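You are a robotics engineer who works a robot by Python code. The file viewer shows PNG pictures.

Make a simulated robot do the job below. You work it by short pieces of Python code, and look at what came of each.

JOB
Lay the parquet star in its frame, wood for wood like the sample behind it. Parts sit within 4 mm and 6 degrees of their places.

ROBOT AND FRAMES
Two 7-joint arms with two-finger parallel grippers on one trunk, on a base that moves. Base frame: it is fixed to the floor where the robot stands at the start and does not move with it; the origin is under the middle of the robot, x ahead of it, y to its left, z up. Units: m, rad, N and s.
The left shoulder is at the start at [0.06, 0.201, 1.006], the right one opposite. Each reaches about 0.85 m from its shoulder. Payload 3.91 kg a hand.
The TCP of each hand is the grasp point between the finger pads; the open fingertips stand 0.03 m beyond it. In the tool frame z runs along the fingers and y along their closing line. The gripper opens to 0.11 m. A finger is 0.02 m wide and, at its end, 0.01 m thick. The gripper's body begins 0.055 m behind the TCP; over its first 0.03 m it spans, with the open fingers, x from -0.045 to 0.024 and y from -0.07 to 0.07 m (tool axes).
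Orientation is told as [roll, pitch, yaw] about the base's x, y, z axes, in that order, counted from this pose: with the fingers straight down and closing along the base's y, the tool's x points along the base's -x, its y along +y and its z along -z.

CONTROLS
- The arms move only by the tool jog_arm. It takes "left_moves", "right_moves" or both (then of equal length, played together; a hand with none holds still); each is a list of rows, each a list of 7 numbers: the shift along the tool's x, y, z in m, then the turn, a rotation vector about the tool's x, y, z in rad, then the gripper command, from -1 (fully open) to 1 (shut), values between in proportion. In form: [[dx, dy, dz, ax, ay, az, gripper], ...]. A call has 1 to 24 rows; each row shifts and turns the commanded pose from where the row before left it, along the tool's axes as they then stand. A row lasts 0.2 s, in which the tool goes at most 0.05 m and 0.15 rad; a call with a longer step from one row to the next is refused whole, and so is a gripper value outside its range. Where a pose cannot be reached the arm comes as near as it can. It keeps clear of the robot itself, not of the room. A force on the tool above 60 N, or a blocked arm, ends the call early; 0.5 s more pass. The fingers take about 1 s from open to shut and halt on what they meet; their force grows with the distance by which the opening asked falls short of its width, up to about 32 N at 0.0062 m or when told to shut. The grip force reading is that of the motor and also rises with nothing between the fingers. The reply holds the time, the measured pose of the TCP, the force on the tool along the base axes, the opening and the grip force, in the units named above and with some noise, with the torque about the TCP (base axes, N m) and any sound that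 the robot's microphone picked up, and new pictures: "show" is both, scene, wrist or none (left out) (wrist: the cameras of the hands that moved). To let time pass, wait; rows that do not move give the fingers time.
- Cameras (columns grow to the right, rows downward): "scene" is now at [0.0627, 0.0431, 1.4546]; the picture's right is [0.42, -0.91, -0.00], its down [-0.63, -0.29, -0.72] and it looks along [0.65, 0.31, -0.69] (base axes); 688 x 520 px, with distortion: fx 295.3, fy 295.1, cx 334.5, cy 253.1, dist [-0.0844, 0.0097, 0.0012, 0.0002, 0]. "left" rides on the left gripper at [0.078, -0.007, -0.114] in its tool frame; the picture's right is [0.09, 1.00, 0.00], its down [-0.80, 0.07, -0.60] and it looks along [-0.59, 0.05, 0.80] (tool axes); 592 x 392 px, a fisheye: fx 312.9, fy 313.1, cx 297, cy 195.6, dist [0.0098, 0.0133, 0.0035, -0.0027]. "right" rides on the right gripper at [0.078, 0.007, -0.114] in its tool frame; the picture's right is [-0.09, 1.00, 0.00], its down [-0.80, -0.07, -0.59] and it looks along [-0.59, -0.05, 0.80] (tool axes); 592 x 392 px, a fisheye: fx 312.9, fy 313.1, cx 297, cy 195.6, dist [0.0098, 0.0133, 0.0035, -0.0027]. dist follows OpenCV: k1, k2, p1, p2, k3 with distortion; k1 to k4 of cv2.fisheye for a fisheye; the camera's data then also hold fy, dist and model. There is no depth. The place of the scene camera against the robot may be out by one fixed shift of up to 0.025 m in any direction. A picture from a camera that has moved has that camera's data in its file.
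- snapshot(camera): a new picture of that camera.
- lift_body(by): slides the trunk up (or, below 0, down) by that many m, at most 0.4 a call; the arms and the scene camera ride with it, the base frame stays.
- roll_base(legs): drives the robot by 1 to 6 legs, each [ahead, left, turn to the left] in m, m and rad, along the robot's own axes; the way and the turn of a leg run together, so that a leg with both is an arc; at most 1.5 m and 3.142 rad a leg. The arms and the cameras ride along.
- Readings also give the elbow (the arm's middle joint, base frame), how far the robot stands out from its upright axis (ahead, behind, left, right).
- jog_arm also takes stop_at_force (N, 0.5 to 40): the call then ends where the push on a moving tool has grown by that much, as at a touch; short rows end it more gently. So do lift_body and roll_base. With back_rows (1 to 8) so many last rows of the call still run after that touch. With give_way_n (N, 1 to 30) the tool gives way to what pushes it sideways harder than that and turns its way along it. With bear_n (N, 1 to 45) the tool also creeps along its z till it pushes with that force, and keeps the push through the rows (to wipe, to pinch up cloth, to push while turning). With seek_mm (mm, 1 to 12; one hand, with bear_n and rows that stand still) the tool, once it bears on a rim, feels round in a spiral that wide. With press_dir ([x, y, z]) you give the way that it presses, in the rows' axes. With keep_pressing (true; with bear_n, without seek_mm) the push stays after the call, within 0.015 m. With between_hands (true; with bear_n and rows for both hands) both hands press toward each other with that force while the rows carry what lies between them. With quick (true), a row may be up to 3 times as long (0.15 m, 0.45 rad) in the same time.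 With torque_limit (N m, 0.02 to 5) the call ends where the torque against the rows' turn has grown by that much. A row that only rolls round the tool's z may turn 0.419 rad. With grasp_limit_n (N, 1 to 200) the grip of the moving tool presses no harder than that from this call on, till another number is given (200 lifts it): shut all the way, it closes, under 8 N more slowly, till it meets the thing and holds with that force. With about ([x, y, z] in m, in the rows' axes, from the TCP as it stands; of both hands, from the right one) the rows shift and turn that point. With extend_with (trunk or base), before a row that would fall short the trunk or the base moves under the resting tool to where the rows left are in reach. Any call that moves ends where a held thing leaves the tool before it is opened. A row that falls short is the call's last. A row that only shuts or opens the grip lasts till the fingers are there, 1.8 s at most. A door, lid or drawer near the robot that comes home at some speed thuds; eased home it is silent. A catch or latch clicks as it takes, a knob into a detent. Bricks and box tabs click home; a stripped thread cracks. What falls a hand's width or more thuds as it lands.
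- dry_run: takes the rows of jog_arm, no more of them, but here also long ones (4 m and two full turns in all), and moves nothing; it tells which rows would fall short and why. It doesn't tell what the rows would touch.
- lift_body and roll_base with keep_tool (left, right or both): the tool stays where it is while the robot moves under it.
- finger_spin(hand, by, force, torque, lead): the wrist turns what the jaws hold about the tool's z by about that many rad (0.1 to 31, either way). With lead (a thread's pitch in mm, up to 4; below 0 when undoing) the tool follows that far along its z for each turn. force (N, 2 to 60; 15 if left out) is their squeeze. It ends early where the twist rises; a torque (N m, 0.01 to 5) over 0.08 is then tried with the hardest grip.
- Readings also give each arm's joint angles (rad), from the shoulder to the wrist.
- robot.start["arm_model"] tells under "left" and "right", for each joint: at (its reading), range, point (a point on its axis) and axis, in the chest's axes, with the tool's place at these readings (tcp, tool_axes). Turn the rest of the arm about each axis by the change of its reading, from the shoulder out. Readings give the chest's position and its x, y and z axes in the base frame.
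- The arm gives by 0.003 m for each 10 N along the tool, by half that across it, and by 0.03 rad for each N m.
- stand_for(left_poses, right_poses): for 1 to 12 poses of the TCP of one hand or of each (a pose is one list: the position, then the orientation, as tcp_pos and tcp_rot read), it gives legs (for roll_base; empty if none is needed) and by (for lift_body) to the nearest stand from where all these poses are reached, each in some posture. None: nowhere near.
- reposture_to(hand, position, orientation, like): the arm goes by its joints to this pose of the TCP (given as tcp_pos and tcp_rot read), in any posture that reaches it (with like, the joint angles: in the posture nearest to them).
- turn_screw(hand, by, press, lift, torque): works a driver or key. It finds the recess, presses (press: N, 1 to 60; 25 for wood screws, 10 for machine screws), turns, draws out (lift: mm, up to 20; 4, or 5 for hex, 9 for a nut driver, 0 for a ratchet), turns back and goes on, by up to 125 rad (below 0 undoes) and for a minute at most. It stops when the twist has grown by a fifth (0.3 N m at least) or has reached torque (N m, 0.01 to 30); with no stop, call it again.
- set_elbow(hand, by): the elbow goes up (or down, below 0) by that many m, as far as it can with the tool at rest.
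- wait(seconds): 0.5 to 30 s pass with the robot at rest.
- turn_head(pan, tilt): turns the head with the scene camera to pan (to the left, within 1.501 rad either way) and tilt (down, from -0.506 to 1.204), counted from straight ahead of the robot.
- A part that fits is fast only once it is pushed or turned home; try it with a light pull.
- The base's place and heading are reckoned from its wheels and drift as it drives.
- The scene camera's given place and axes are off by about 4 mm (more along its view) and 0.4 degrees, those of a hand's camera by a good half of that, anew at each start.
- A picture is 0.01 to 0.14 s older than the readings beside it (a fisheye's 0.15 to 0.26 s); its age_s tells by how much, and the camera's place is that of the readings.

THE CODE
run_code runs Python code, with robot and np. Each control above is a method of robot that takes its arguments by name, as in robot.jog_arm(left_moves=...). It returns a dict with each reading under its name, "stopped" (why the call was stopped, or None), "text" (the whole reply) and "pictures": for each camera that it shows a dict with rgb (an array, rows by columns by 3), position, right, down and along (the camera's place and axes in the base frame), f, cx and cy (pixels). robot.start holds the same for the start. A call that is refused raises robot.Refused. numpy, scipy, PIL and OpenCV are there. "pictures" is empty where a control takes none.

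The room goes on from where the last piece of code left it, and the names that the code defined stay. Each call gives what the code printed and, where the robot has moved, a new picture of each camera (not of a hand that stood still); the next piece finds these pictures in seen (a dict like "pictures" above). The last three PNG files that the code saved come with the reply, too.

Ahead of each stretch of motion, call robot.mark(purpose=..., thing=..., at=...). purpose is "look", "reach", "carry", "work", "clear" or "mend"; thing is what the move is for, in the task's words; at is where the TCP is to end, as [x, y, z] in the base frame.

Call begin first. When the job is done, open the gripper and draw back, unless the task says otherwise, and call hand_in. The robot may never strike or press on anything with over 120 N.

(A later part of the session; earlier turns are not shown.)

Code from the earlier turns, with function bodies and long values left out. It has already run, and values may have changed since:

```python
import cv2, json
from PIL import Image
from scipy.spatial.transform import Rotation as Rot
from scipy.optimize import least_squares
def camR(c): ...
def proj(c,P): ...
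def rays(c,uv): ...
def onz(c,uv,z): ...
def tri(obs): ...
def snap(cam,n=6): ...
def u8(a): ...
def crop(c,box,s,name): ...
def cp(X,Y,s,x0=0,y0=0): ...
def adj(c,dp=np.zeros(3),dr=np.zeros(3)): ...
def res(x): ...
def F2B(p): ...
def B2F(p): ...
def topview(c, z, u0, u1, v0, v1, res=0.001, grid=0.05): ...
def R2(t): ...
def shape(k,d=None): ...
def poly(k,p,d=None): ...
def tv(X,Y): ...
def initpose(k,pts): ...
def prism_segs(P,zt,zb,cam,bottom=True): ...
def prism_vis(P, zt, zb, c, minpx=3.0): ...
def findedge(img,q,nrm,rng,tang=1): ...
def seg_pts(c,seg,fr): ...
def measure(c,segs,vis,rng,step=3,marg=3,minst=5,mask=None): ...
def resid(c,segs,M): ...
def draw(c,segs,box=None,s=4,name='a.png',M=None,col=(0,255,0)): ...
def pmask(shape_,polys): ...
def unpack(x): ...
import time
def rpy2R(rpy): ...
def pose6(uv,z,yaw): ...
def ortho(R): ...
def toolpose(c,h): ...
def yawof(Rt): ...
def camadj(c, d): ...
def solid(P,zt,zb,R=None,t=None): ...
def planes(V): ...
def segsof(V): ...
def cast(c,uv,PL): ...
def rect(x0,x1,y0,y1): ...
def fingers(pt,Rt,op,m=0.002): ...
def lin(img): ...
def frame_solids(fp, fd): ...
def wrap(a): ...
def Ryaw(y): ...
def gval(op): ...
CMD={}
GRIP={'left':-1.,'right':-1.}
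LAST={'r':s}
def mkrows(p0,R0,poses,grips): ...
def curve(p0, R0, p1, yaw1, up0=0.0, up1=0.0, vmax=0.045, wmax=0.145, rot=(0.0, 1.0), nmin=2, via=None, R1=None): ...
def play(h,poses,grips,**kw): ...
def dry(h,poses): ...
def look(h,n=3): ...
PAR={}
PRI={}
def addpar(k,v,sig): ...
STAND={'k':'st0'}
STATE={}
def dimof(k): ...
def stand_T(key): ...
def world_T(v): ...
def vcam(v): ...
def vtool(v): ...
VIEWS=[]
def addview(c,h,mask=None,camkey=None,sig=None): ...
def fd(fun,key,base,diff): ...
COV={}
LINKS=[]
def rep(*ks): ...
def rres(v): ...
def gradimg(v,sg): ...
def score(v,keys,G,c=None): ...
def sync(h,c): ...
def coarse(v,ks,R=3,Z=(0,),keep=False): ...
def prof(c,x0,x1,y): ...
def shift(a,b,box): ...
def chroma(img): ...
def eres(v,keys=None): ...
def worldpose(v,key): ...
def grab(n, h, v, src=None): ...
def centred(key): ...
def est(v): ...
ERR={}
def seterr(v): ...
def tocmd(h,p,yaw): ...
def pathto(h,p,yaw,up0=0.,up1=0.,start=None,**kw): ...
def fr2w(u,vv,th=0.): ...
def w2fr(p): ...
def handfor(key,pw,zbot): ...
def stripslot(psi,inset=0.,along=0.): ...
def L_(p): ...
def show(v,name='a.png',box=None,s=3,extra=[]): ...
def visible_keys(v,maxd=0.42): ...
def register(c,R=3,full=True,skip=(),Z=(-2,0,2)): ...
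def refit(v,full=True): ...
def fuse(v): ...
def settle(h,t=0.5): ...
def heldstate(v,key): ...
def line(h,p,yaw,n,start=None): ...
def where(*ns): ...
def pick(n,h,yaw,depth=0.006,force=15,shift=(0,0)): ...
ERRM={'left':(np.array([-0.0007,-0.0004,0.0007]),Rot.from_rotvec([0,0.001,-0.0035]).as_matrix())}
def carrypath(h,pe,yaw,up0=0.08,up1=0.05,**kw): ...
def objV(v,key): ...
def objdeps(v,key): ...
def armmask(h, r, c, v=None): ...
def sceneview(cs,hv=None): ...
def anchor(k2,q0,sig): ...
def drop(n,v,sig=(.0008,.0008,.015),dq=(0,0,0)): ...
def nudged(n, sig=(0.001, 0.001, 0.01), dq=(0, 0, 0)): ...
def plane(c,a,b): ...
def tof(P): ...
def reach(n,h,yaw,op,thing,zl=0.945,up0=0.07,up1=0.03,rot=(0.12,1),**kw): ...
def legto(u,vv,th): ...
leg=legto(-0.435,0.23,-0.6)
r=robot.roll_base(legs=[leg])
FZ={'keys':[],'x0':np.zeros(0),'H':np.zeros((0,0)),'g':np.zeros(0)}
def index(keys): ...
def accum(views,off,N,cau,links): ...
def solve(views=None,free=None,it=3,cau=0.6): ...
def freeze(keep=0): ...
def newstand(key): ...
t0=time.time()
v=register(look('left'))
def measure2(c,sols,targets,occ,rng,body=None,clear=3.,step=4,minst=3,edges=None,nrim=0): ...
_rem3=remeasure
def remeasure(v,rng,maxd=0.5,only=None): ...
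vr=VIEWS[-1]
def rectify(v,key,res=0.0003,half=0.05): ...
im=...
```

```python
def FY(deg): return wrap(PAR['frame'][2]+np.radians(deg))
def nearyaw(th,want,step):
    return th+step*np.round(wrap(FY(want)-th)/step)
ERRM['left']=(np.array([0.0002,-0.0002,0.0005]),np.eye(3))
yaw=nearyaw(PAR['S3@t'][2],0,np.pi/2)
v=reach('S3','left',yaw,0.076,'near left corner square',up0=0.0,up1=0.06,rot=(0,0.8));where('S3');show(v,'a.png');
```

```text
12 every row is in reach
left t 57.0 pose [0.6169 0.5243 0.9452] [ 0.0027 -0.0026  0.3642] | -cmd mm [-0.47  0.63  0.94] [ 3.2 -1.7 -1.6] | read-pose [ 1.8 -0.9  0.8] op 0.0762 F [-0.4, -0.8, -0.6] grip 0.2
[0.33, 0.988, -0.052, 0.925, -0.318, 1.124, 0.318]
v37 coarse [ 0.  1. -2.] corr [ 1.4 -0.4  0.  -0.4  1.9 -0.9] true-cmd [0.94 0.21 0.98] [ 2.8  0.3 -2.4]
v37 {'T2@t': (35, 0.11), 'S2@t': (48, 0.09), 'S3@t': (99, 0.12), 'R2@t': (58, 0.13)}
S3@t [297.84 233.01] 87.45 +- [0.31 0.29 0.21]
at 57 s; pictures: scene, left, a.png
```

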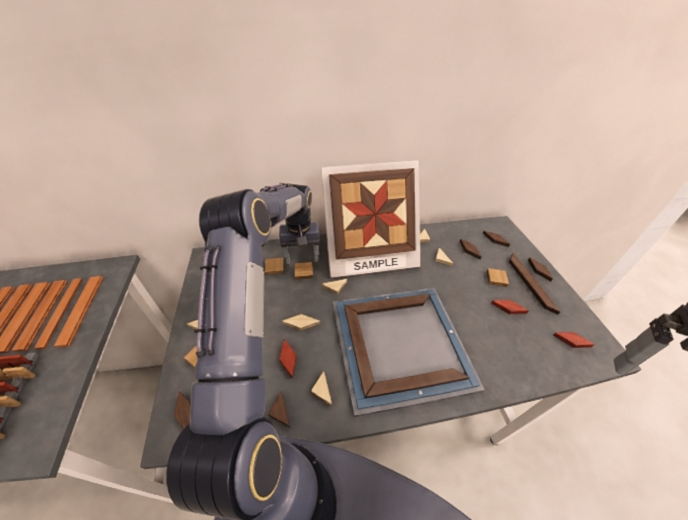

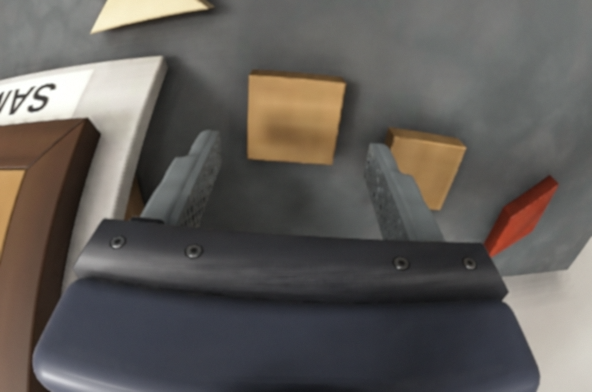

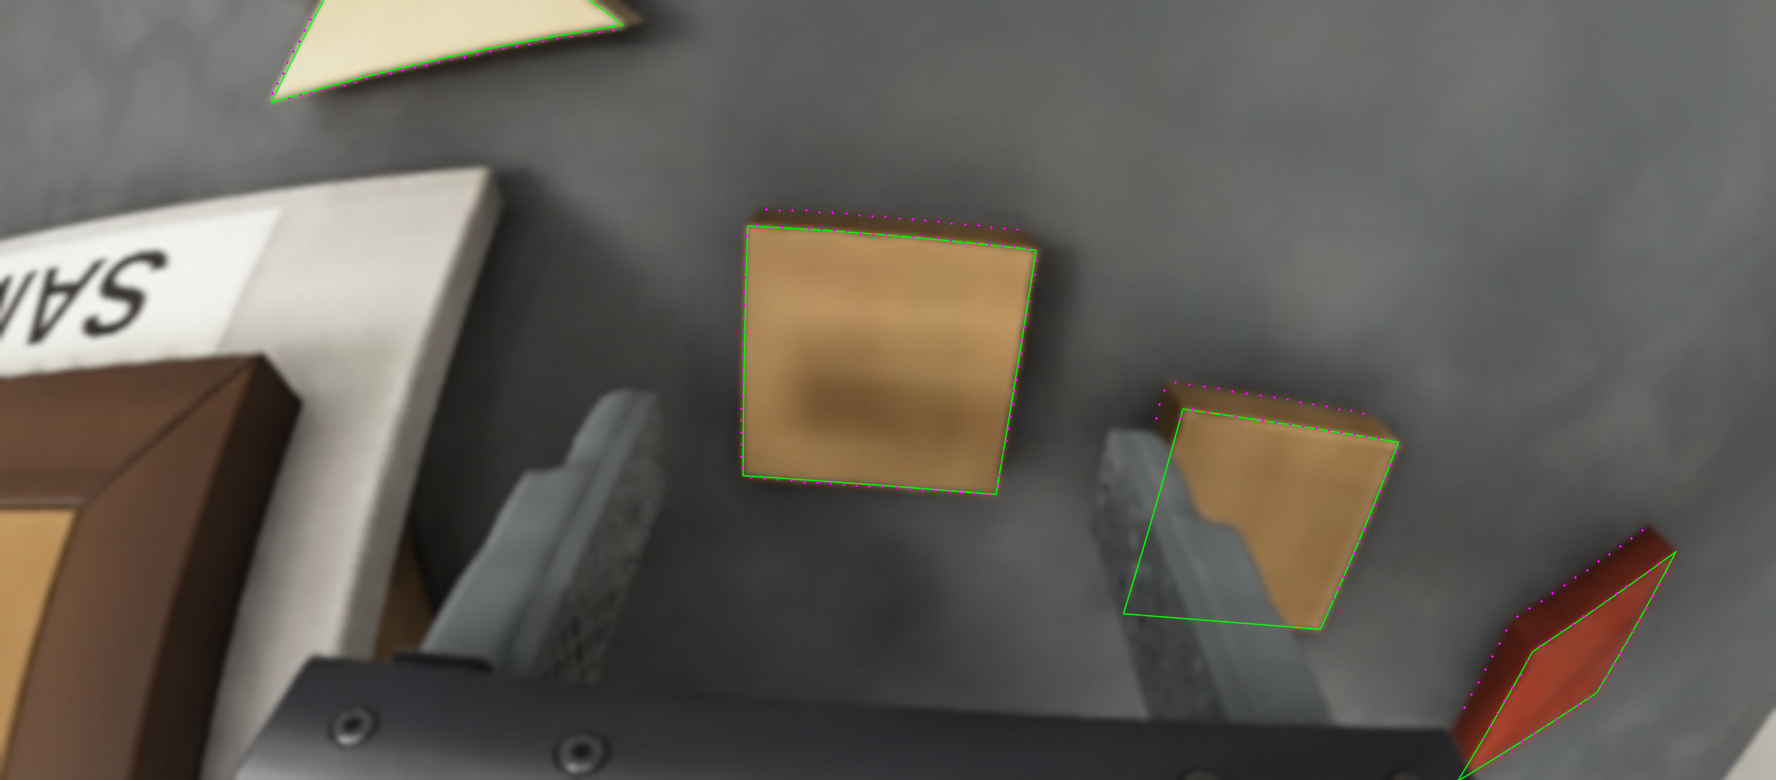

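```python
def tipz(gap): return PAR['z'][2]+PAR['z'][1]+gap+0.030   # TCP height with the fingertips that far over the laid parts
def pocketpose(hk,u,vv,thdeg,gap):
    pe,yaw=handfor(hk,fr2w(u,vv,np.radians(thdeg)),0);pe[2]=tipz(gap);return pe,yaw
def carry(hk,h,u,vv,thdeg,gap,thing,turn=None,**kw):
    pe,yaw=pocketpose(hk,u,vv,thdeg,gap)
    path=carrypath(h,pe,yaw,turn=turn,**kw);d=dry(h,path)['text'];print(len(path),d)
    assert d.startswith('every')
    robot.mark(purpose='carry',thing=thing,at=L_([pe[0],pe[1],tipz(0.001)]))
    r=play(h,path,1.0);c=settle(h);print(LAST['r'][h+'_mean force'],LAST['r'][h+'_wrist_torque'],r[h+'_joint angles'])
    v=register(c);heldstate(v,hk);print('tips over tops',round((vtool(v)[0][2]-tipz(0))*1e3,2));return v
v,hk=pick('S3','left',nearyaw(PAR['S3@t'][2],0,np.pi/2),0.0055)
assert 0.055<v['op']<0.059
show(v,'a.png',(150,50,450,250),3)
v=carry(hk,'left',-0.0673,0.0673,90,0.003,'near left corner square',up0=0.06,up1=0.04);show(v,'b.png');
```

```text
left t 59.7 pose [0.6189 0.5223 0.9003] [-0.005   0.001   0.3637] | -cmd mm [ 2.27 -0.46 -0.16] [-3.1 -0.1 -2.3] | read-pose [-0.  -0.3 -0.2] op 0.0568 F [-0.3, 0.0, 0.1] grip 15.3
true-cmd [ 2.33 -1.07  0.47] [-2.6  1.7 -1.3]
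v38 {'T2@t': (48, 0.15), 'S2@t': (53, 0.1), 'S3@h': (91, 0.1), 'R2@t': (64, 0.2)}
S3@h x,y mm [-0.73 -0.07] deg 89.99 depth 5.67 tilt [ 3.8 -2.8]
14 every row is in reach
STOPPED: stopped in row 8 (left hand): the held thing left the tool; the commanded pose is now the measured one
left t 62.2 pose [0.4619 0.3571 0.9693] [ 0.0011 -0.0045  0.3901] | -cmd mm [113.34 130.49  48.51] [  2.3  -3.5 -18.1] | read-pose [ 1.2 -2.7  0.7] op 0.0207 F [1.1, -0.1, 0.1] grip 0.0
[-0.17, -0.04, 0.32] [0.03, 0.01, 0.01] [-0.068, 0.658, -0.12, 1.738, -0.405, 0.775, 0.846]
v39 coarse [1. 2. 0.] corr [ 1.7 -1.2  0.3  1.  -0.8  0.5] true-cmd [115.05 129.33  48.85] [  3.3  -4.3 -17.5]
v39 {'rim0': (55, 0.18), 'rim1': (21, 0.1), 'rim3': (6, 0.1), 'xD1@t': (2, 0.54), 'xD2@t': (70, 0.17), 'B1@fff': (29, 0.17), 'R1@t': (57, 0.08), 'T2@t': (14, 0.15), 'B3@f': (158, 0.13), 'scr0': (9, 0.16)}
held in frame: u,v mm [ 89.99 140.91] deg 89.01 bottom over floor 56.87 tilt mrad [-8.4 -5.3]
tips over tops 51.31
at 62 s; pictures: scene, left, a.png, b.png
```

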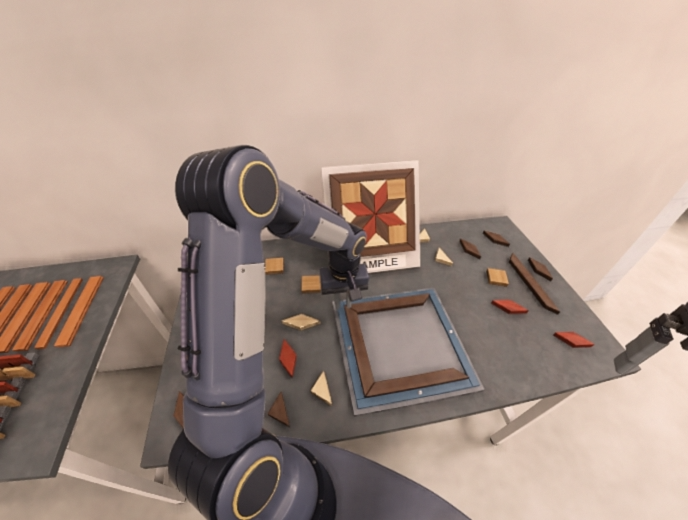

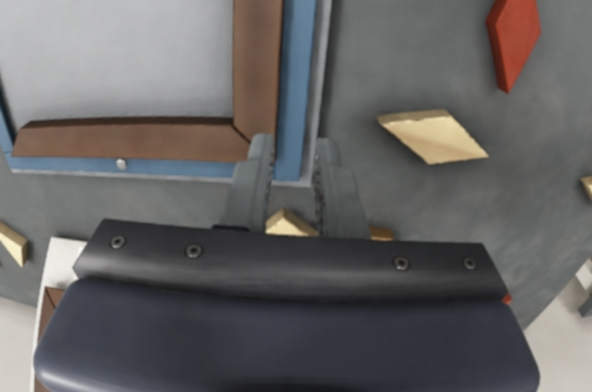

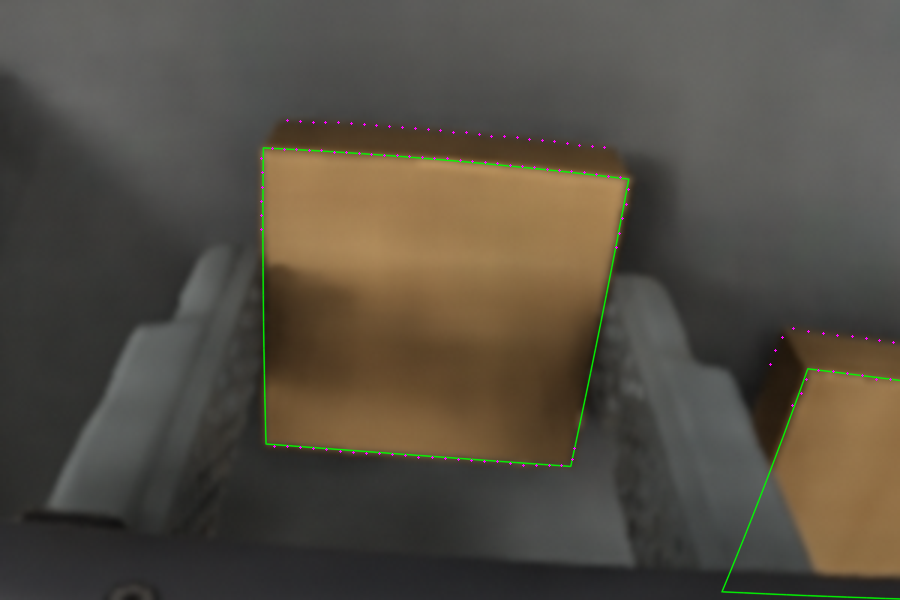

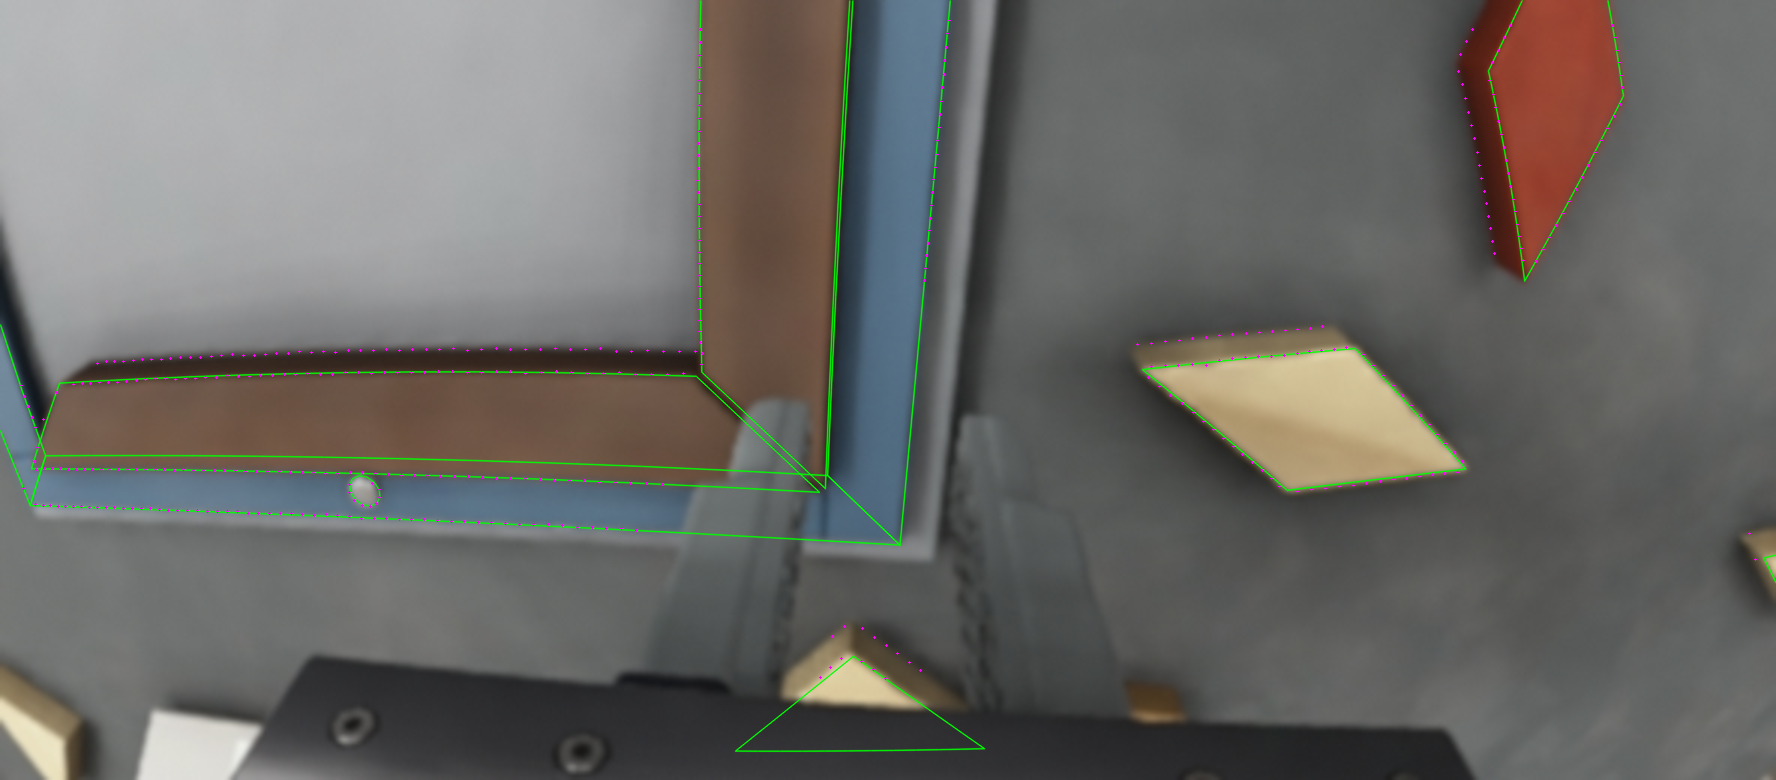

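```python
print(LAST['r']['text'][-700:])
r=LAST['r'];CMD['left']=(np.array(r['left_tcp_pos']),rpy2R(r['left_tcp_rot']));v['cmd']=CMD['left'];v['objs'].remove(hk);seterr(v)
cs=snap('scene',4);crop(cs,(255,235,365,335),10,'a.png')
a=VIEWS[34]['rgb'];d=np.abs(cs['rgb']-a).mean(2);Image.fromarray(u8(d[140:420,250:620]*6)).resize((1110,840)).save('b.png')
```

```text
-0.405, 0.777, 0.845]
left_elbow: [0.2635, 0.4528, 1.3977]
right_tcp_pos: [0.227, -0.104, 1.2717]
right_tcp_rot: [0.0, 0.003, -0.188]
right_ft_force: [0.3, 0.2, -0.1]
right_mean force: [-0.05, -0.12, 0.37]
right_wrist_torque: [0.01, 0.01, 0.0]
right_opening: 0.11
right_gripper_force: 0.1
right_joint angles: [-0.241, -0.103, -0.056, 1.66, -0.351, 1.648, 0.171]
right_elbow: [-0.0853, -0.0988, 1.4556]
trunk travel left (down, up): [-0.585, 0.005]
robot x, y, heading: [-0.0518, 0.2297, -0.189]
stands out: [0.533, 0.287, 0.342, 0.392]
chest position: [-0.0498, 0.2262, 1.1423]
chest axes: [[0.9823, -0.1871, -0.0015], [0.1871, 0.9823, 0.0002], [0.0015, -0.0004, 1.0]]
head pan, tilt: [0.438, 0.768]
at 63 s; pictures: a.png, b.png
```

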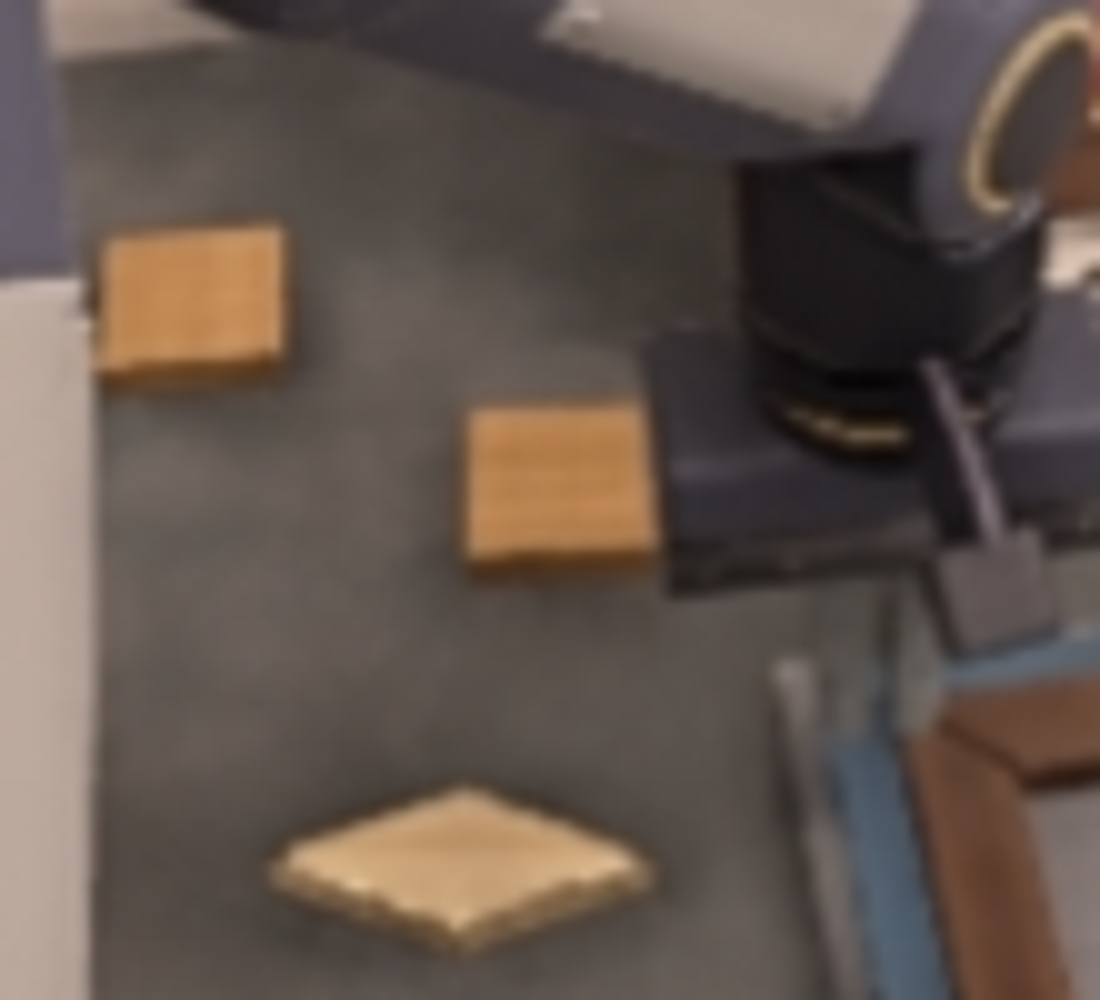

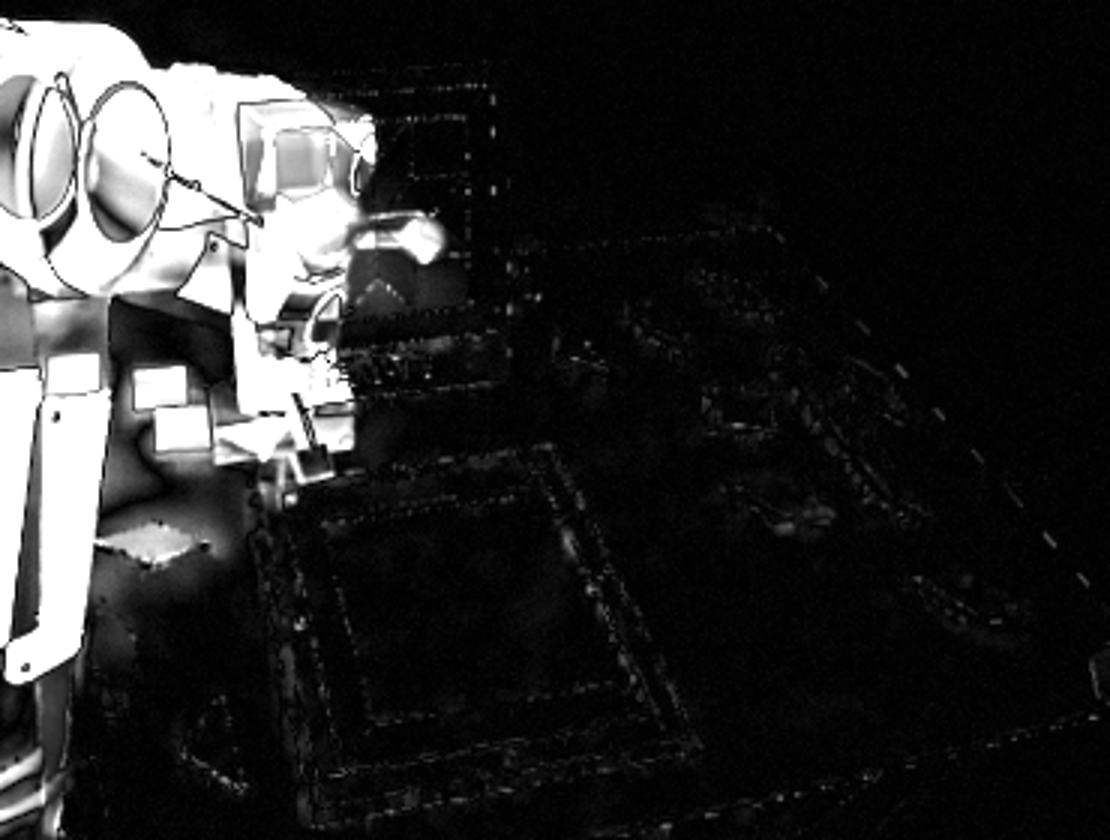

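```python
ws=sceneview(cs);ws['objs']=[k for k in ws['objs'] if '@h' not in k]
P=onz(vcam(ws),[cp(*a,10,255,235) for a in [(470,408),(645,402),(655,548),(468,557)]],PAR['z'][0]+PAR['z'][1])
e=(P[1]-P[0]+P[2]-P[3]);p=np.r_[P[:,:2].mean(0),np.arctan2(-e[1],-e[0])];print(w2fr(p)*[1e3,1e3,57.3])
addpar('S3@t2',p,[.004,.004,.1]);STATE['S3']='S3@t2';ws['objs'].append('S3@t2');v['objs'].append('S3@t2')
ws['mask']&=~pmask((520,688),[[(295,270),(318,270),(318,298),(295,298)]])
for rng in (2,1.6): remeasure(ws,rng);remeasure(v,rng+1);solve(it=2)
where('S3','T2')
yaw=nearyaw(PAR['S3@t2'][2],-90,np.pi/2);p=PAR['S3@t2']
ERR['left']=ERRM['left']=(np.array([0.0005,0,0.0005]),np.eye(3))
path=pathto('left',[p[0],p[1],0.945],yaw,0.0,0.03,rot=(0,0.9));d=dry('left',path)['text'];print(len(path),d)
robot.mark(purpose='mend',thing='near left corner square',at=L_([p[0],p[1],0.9]))
r=play('left',path,gval(0.076));c=settle('left');v=register(c);where('S3','T2');show(v,'a.png');
```

```text
[238.20109634 214.20000962  84.01120719]
S3@t2 [236.66 213.56] 83.88 +- [0.6  0.83 1.31]
T2@t [211.07 140.59] 95.19 +- [0.23 0.24 0.16]
13 every row is in reach
left t 66.8 pose [0.5669 0.4828 0.945 ] [-7.0000e-04 -7.7000e-03 -1.2616e+00] | -cmd mm [-1.57  2.22  0.43] [-7.8 -1.8  8.2] | read-pose [-0.5  1.4  0.1] op 0.0767 F [-0.2, 0.7, -0.7] grip 0.1
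v41 coarse [0. 0. 0.] corr [-0.5  1.  -0.   0.5  0.4  0.9] true-cmd [-2.07  3.26  0.39] [-7.3 -1.5  9. ]
v41 {'rim1': (51, 0.19), 'xD2@t': (96, 0.14), 'B1@fff': (39, 0.22), 'R1@t': (24, 0.1), 'B2@f': (42, 0.11), 'T2@t': (25, 0.27), 'S2@t': (3, 0.25), 'S3@t2': (97, 0.19), 'scr1': (8, 0.09)}
S3@t2 [236.77 214.05] 84.12 +- [0.26 0.28 0.24]
T2@t [211.08 140.55] 95.24 +- [0.23 0.24 0.16]
at 67 s; pictures: scene, left, a.png
```

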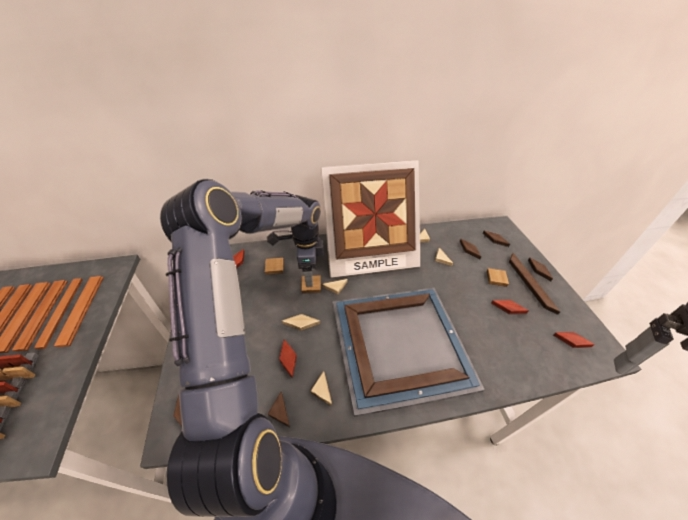

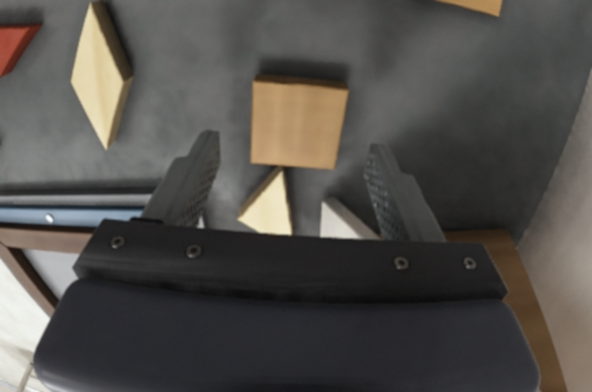

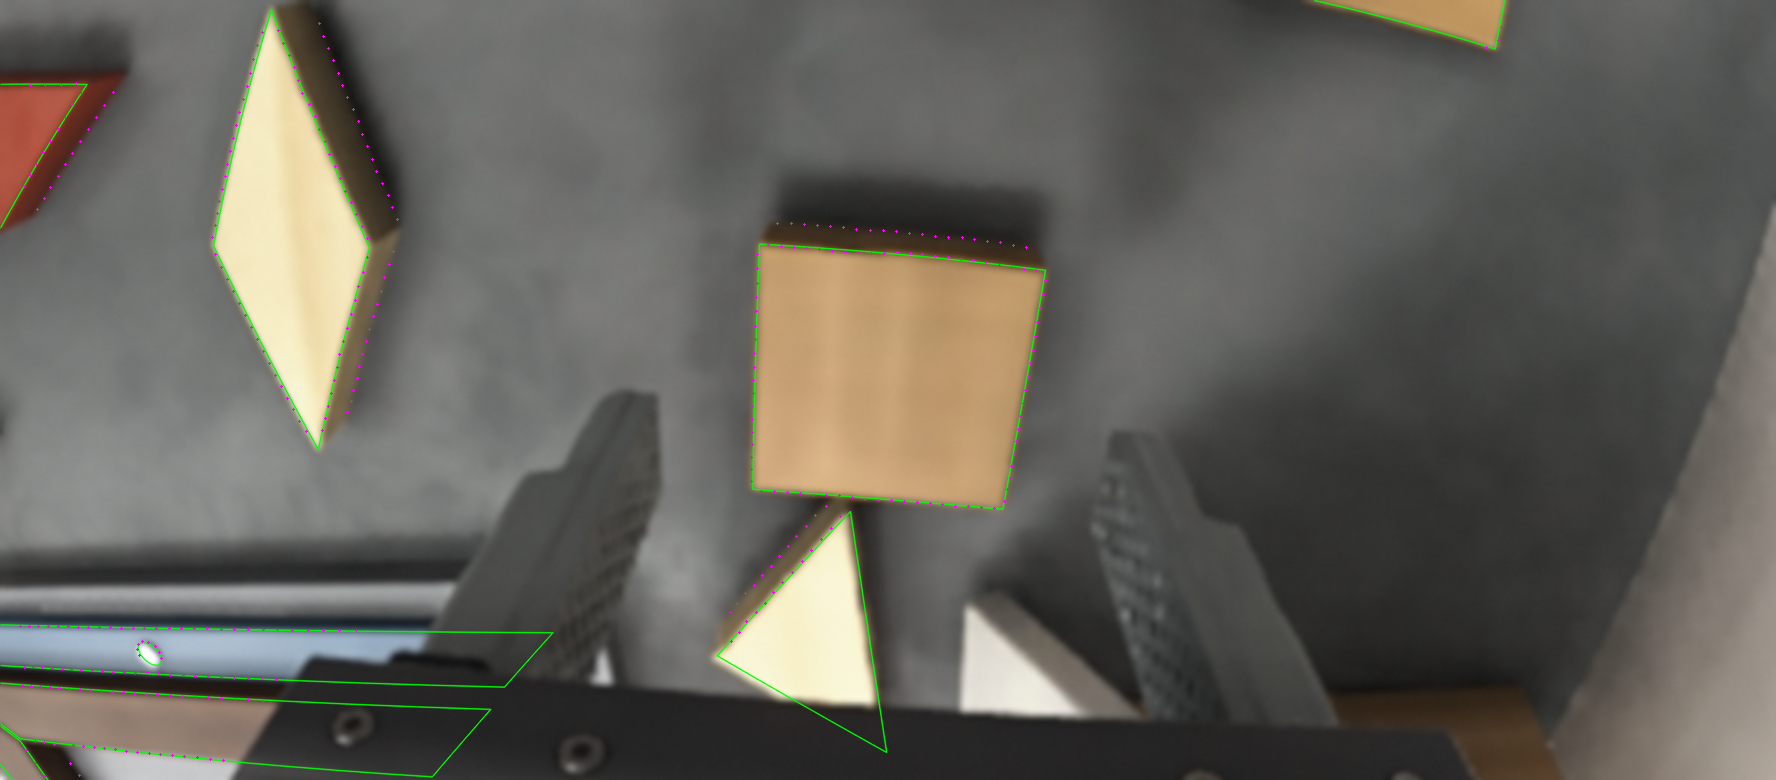

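```python
ERRM['left']=ERR['left']
v,hk=pick('S3','left',nearyaw(PAR['S3@t2'][2],-90,np.pi/2),0.008)
v0=v
p0,R0=CMD['left']
r=play('left',[(p0+[0,0,d],R0) for d in (0.005,0.015,0.025)],1.0);print(r['text'][:60],r['left_opening'],r['left_gripper_force'])
c=settle('left')
def inhand(c):
    # the held part against the camera alone: shift since the grip
    w=dict(c);w.update(id=v0['id'],st=v0['st'],camkey=v0['camkey'],h=v0['h'],objs=[hk],mask=v0['mask'],skip=set(),M={},on=True)
    for k in ('position','right','down','along','tool'): w[k]=v0[k]
    old=PAR[hk].copy()
    for rng in (4,2,1.5):
        remeasure(w,rng);m=w['M'][hk];cc=vcam(w)
        def f(x):
            PAR[hk][:]=x;return np.r_[(((proj(cc,m['W']@objV(w,hk))-m['q'])*m['n']).sum(1)+m['sg']*PAR['bias_'+w['h']][m['bi']])/m['sig'],(x-old)/[.002,.001,.03,.003,.03,.01]]
        x=least_squares(f,PAR[hk].copy(),loss='soft_l1',x_scale=0.01).x;PAR[hk][:]=x
    PAR[hk][:]=old;return x-old
print('self',np.round(inhand(v0)*1e3,2));print('now',np.round(inhand(c)*1e3,2));print(shift(v0,c,(255,110,335,195)))
```

```text
left t 69.6 pose [0.5698 0.4804 0.8986] [ 7.0000e-04  2.9000e-03 -1.2701e+00] | -cmd mm [-1.14  2.54  0.54] [-4.6 -1.5  4.2] | read-pose [ 0.7 -0.8 -0.4] op 0.0566 F [-0.5, 1.9, 0.9] grip 15.2
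true-cmd [-0.48  2.44 -0.05] [-2.2 -1.4  5.3]
v42 {'rim1': (32, 0.16), 'xD2@t': (120, 0.18), 'B1@fff': (28, 0.12), 'B2@f': (30, 0.2), 'T2@t': (13, 0.22), 'S2@t': (2, 0.12), 'S3@hh': (87, 0.37)}
S3@hh x,y mm [-1.37  0.05] deg -179.97 depth 8.5 tilt [-1.5 -4.2]
time_s: 70.5
left_tcp_pos: [0.5707, 0.4795, 0.9241]
left_tcp 0.0566 15.7
left t 71.0 pose [0.57   0.4809 0.9242] [-6.0000e-04  3.0000e-03 -1.2704e+00] | -cmd mm [-0.92  3.    1.12] [-4.9 -0.1  3.9] | read-pose [ 0.7 -0.9 -0.6] op 0.0566 F [-0.1, -0.4, -0.6] grip 15.7
self [-0.06  0.03 -0.84  0.29 -7.62  8.93]
now [ 0.29  0.17  4.08 -0.38  2.65  5.56]
[ 0.32 -3.38]
at 71 s; pictures: scene, left
```

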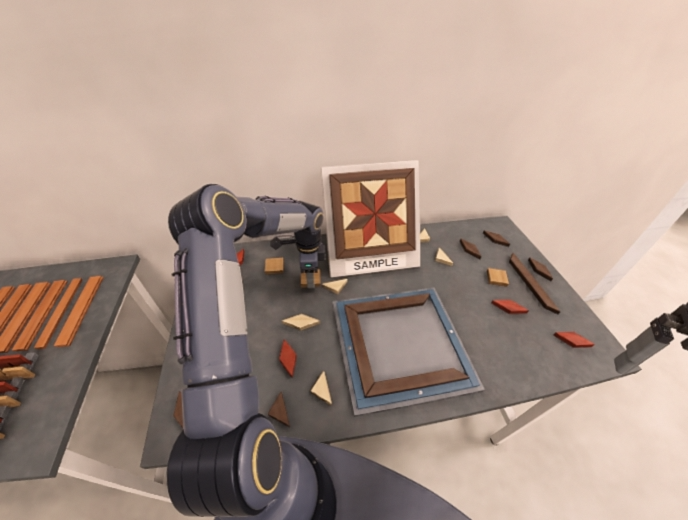

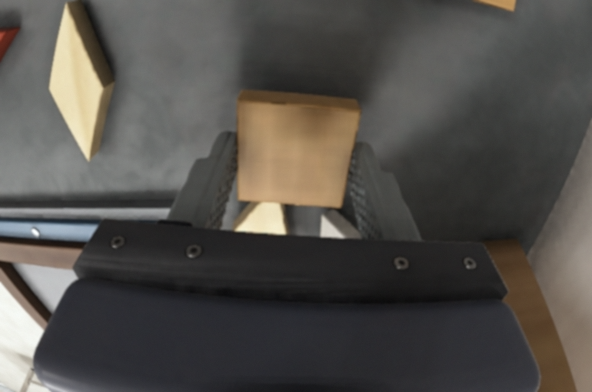

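```python
c1=c;c=settle('left',1.0)
print(np.round(inhand(c)*1e3,2),shift(c1,c,(245,85,355,210)))
ims=[np.array(Image.fromarray(u8(a['rgb'][80:220,215:385])).resize((680,560),Image.BICUBIC)) for a in (v0,c)]
Image.fromarray(np.hstack(ims)).save('a.png')
for a in (v0,c1,c): print(np.round(a['rgb'][88:110,285:305,0].mean(1)).astype(int),np.round(a['rgb'][198:212,300:320,0].mean(1)).astype(int))
```

```text
left t 72.0 pose [0.57   0.4809 0.9241] [-6.0000e-04  3.1000e-03 -1.2705e+00] | -cmd mm [-0.93  3.    1.02] [-4.9 -0.1  3.8] | read-pose [ 0.7 -1.  -0.5] op 0.0566 F [0.0, 0.2, -1.1] grip 15.7
[ 0.28  0.18  3.81 -0.37  1.65  5.41] [0.02 0.  ]
[ 35  33  33  34  38  44  50  53  55  57  59  61  63  67  72  83  99 113
 123 129 131 132] [185 186 186 185 184 181 168 144 118 101  95  93  94  94]
[ 35  35  35  39  52  67  78  83  84  84  84  85  85  86  89  97 111 122
 128 131 132 132] [184 186 186 186 185 181 167 139 111  94  89  88  88  89]
[ 34  33  34  37  48  63  74  78  79  80  80  80  81  82  85  93 106 116
 122 125 126 126] [177 178 178 178 177 173 160 134 106  91  85  85  85  85]
at 72 s; pictures: scene, a.png
```

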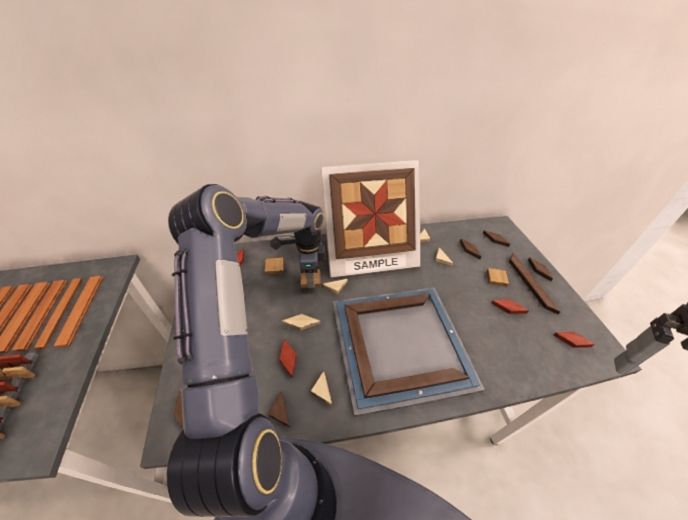

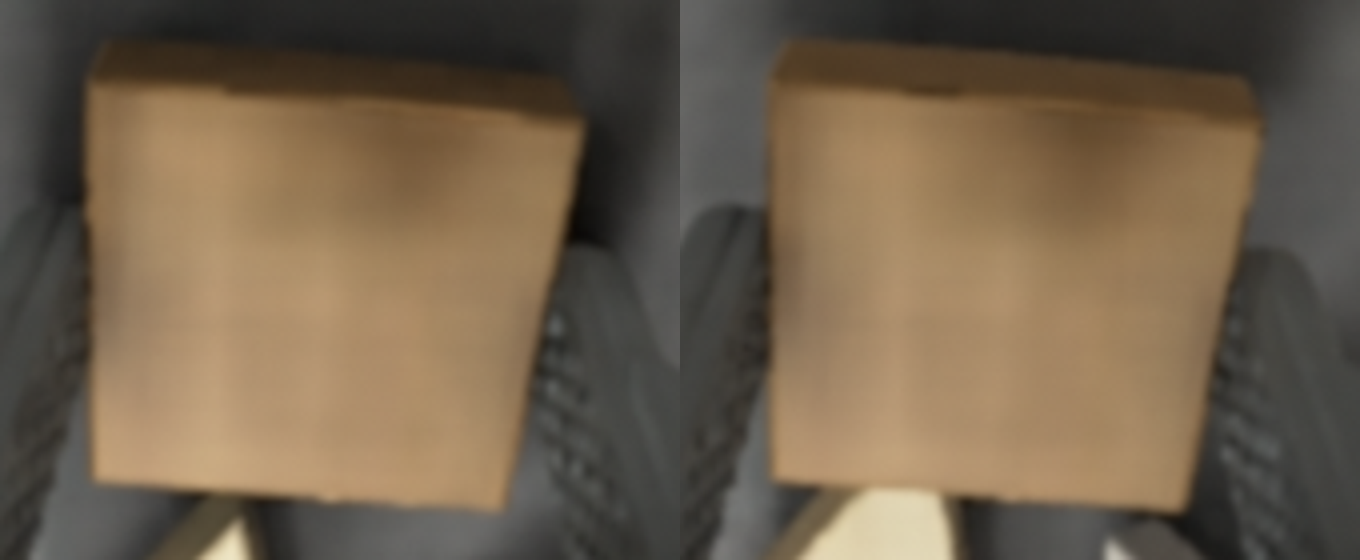

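```python
ERRM['left']=(np.array([-0.001,0.0027,0.0003]),Rot.from_rotvec([-0.004,-0.001,0.006]).as_matrix())
def carrypath(h,pe,yaw,up0=0.08,up1=0.05,**kw):
    ERR[h]=ERRM.get(h,ERR[h]);kw.setdefault('rot',(0.1,0.88));kw.setdefault('vmax',0.036)
    path=pathto(h,pe+[0,0,0.024],yaw,up0,up1,**kw)
    for dz in (0.012,0.004,0): path.append(tocmd(h,pe+[0,0,dz],yaw))
    return path
def play(h,poses,grips,**kw):
    if np.isscalar(grips): grips=[grips]*len(poses)
    nch=int(np.ceil(len(poses)/24));sz=int(np.ceil(len(poses)/nch))
    for i in range(0,len(poses),sz):
        rows=mkrows(*CMD[h],poses[i:i+sz],grips[i:i+sz])
        r=robot.jog_arm(**{h+'_moves':rows},**kw);LAST['r']=r;LAST['jog']=r
        CMD[h]=poses[i:i+sz][-1];GRIP[h]=grips[i:i+sz][-1]
        for k in r:
            if 'sound' in k or 'hear' in k: print(k,r[k])
        if r['stopped']:
            print('STOPPED:',r['stopped'])
            if 'left the tool' in r['stopped']: raise RuntimeError('part lost')
            break
    return r
v=carry(hk,'left',-0.0673,0.0673,90,0.003,'near left corner square',up0=0.025,up1=0.02);show(v,'b.png');
```

```text
14 every row is in reach
left t 75.8 pose [0.35   0.2238 0.922 ] [ 0.0038  0.0038 -1.1663] | -cmd mm [0.52 2.15 0.81] [ 0.8 -3.1  2.9] | read-pose [ 1.3  0.6 -0.4] op 0.0566 F [-0.6, -0.7, -0.3] grip 15.8
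[0.25, -0.05, -0.09] [0.01, -0.03, 0.0] [-0.213, 0.813, 0.154, 1.974, -0.805, 0.644, 0.066]
v43 coarse [ 0. -2.  0.] corr [ 0.8 -0.7 -0.4 -1.8 -0.2 -1.5] true-cmd [1.33 1.43 0.42] [-1.  -3.3  1.4]
v43 {'rim0': (34, 0.15), 'rim1': (44, 0.12), 'rim2': (33, 0.17), 'B1@fff': (96, 0.28), 'B2@f': (45, 0.5), 'B3@f': (87, 0.18), 'S3@hh': (85, 0.28), 'scr1': (12, 0.53)}
held in frame: u,v mm [-65.79  65.06] deg 89.74 bottom over floor 11.73 tilt mrad [-1.3  1.6]
tips over tops 3.23
at 76 s; pictures: scene, left, b.png
```

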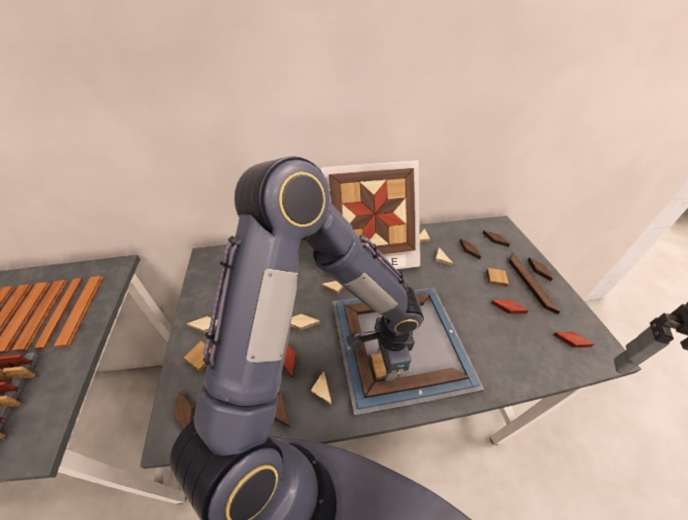

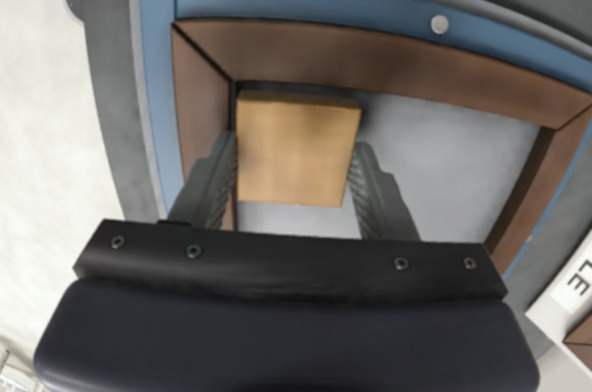

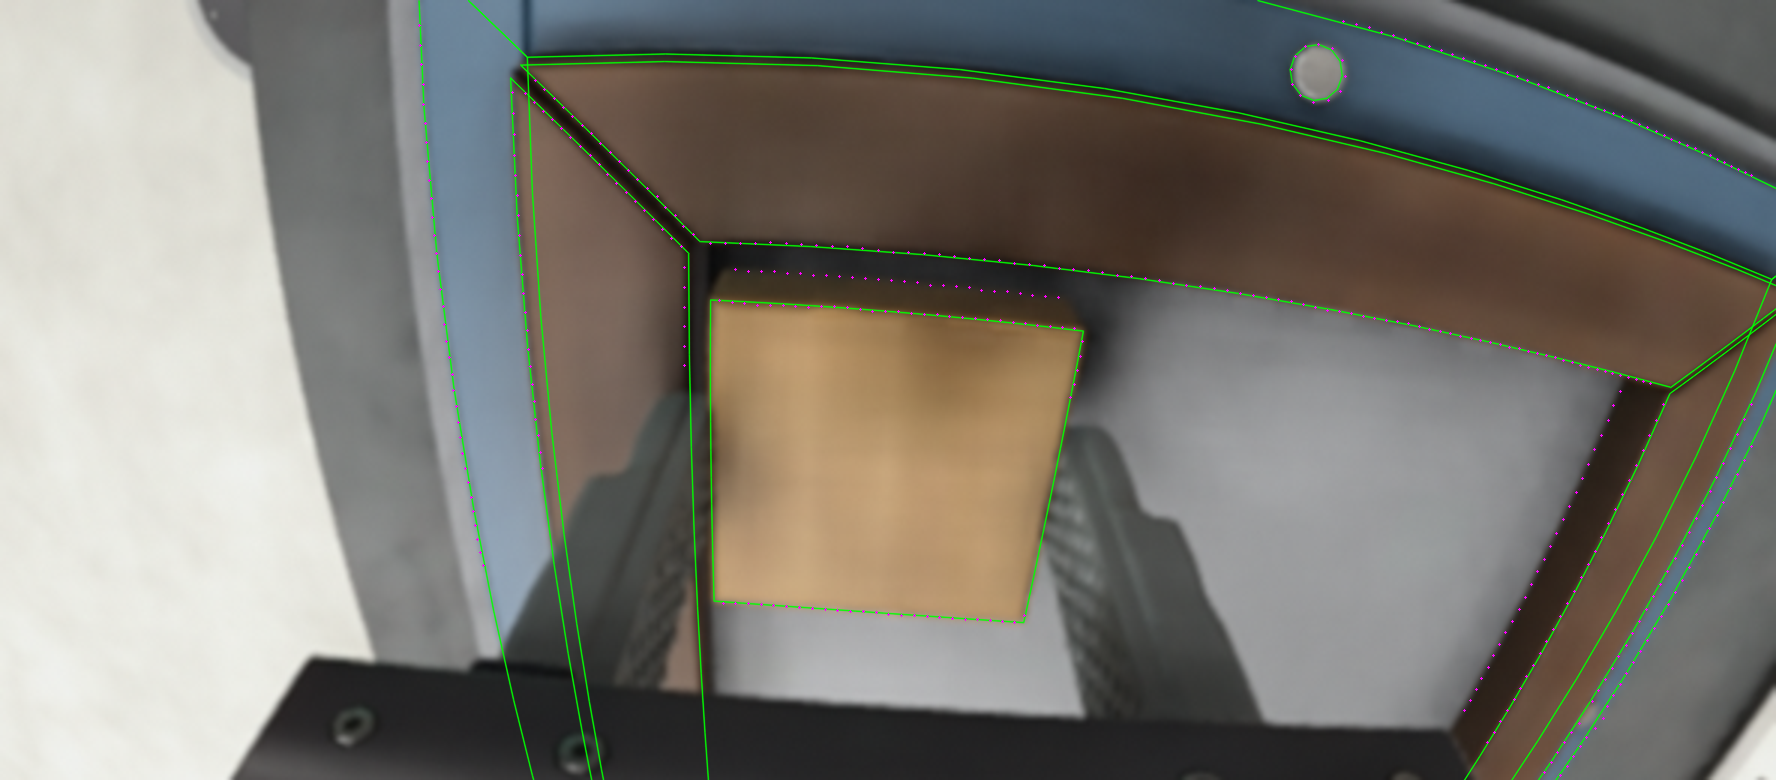

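```python
def seat(hk,h,u,vv,thdeg,gap=0.001,n=3,stop=None,R=1):
    pe,yaw=pocketpose(hk,u,vv,thdeg,gap)
    r=play(h,line(h,pe,yaw,n),1.0,**({'stop_at_force':stop} if stop else {}))
    c=settle(h);print(LAST['r'][h+'_mean force'],LAST['r'][h+'_wrist_torque'])
    v=register(c,R=R,Z=(-1,0,1));heldstate(v,hk);print('tips over tops',round((vtool(v)[0][2]-tipz(0))*1e3,2));return v
v=seat(hk,'left',-0.0713,0.0713,90);show(v,'a.png');
```

```text
left t 77.1 pose [0.3443 0.2247 0.9189] [ 0.0029  0.0016 -1.1561] | -cmd mm [ 2.3  -0.54 -0.1 ] [ 1.3 -5.3  8.6] | read-pose [0.2 2.4 0.3] op 0.0565 F [1.2, -0.6, 1.9] grip 15.4
[1.75, -0.49, 1.42] [-0.05, -0.01, 0.06]
v44 coarse [ 0. -1.  0.] corr [ 0.2  1.3  0.3 -0.5  0.6  0.9] true-cmd [2.52 0.8  0.17] [ 0.8 -4.7  9.5]
v44 {'rim0': (33, 0.11), 'rim1': (103, 0.37), 'rim2': (30, 0.08), 'B1@fff': (139, 0.27), 'B2@f': (40, 0.36), 'B3@f': (82, 0.15), 'S3@hh': (64, 0.19), 'scr1': (12, 0.45)}
held in frame: u,v mm [-70.48  70.08] deg 90.47 bottom over floor 9.35 tilt mrad [0.2 1.7]
tips over tops 0.82
at 77 s; pictures: scene, left, a.png
```

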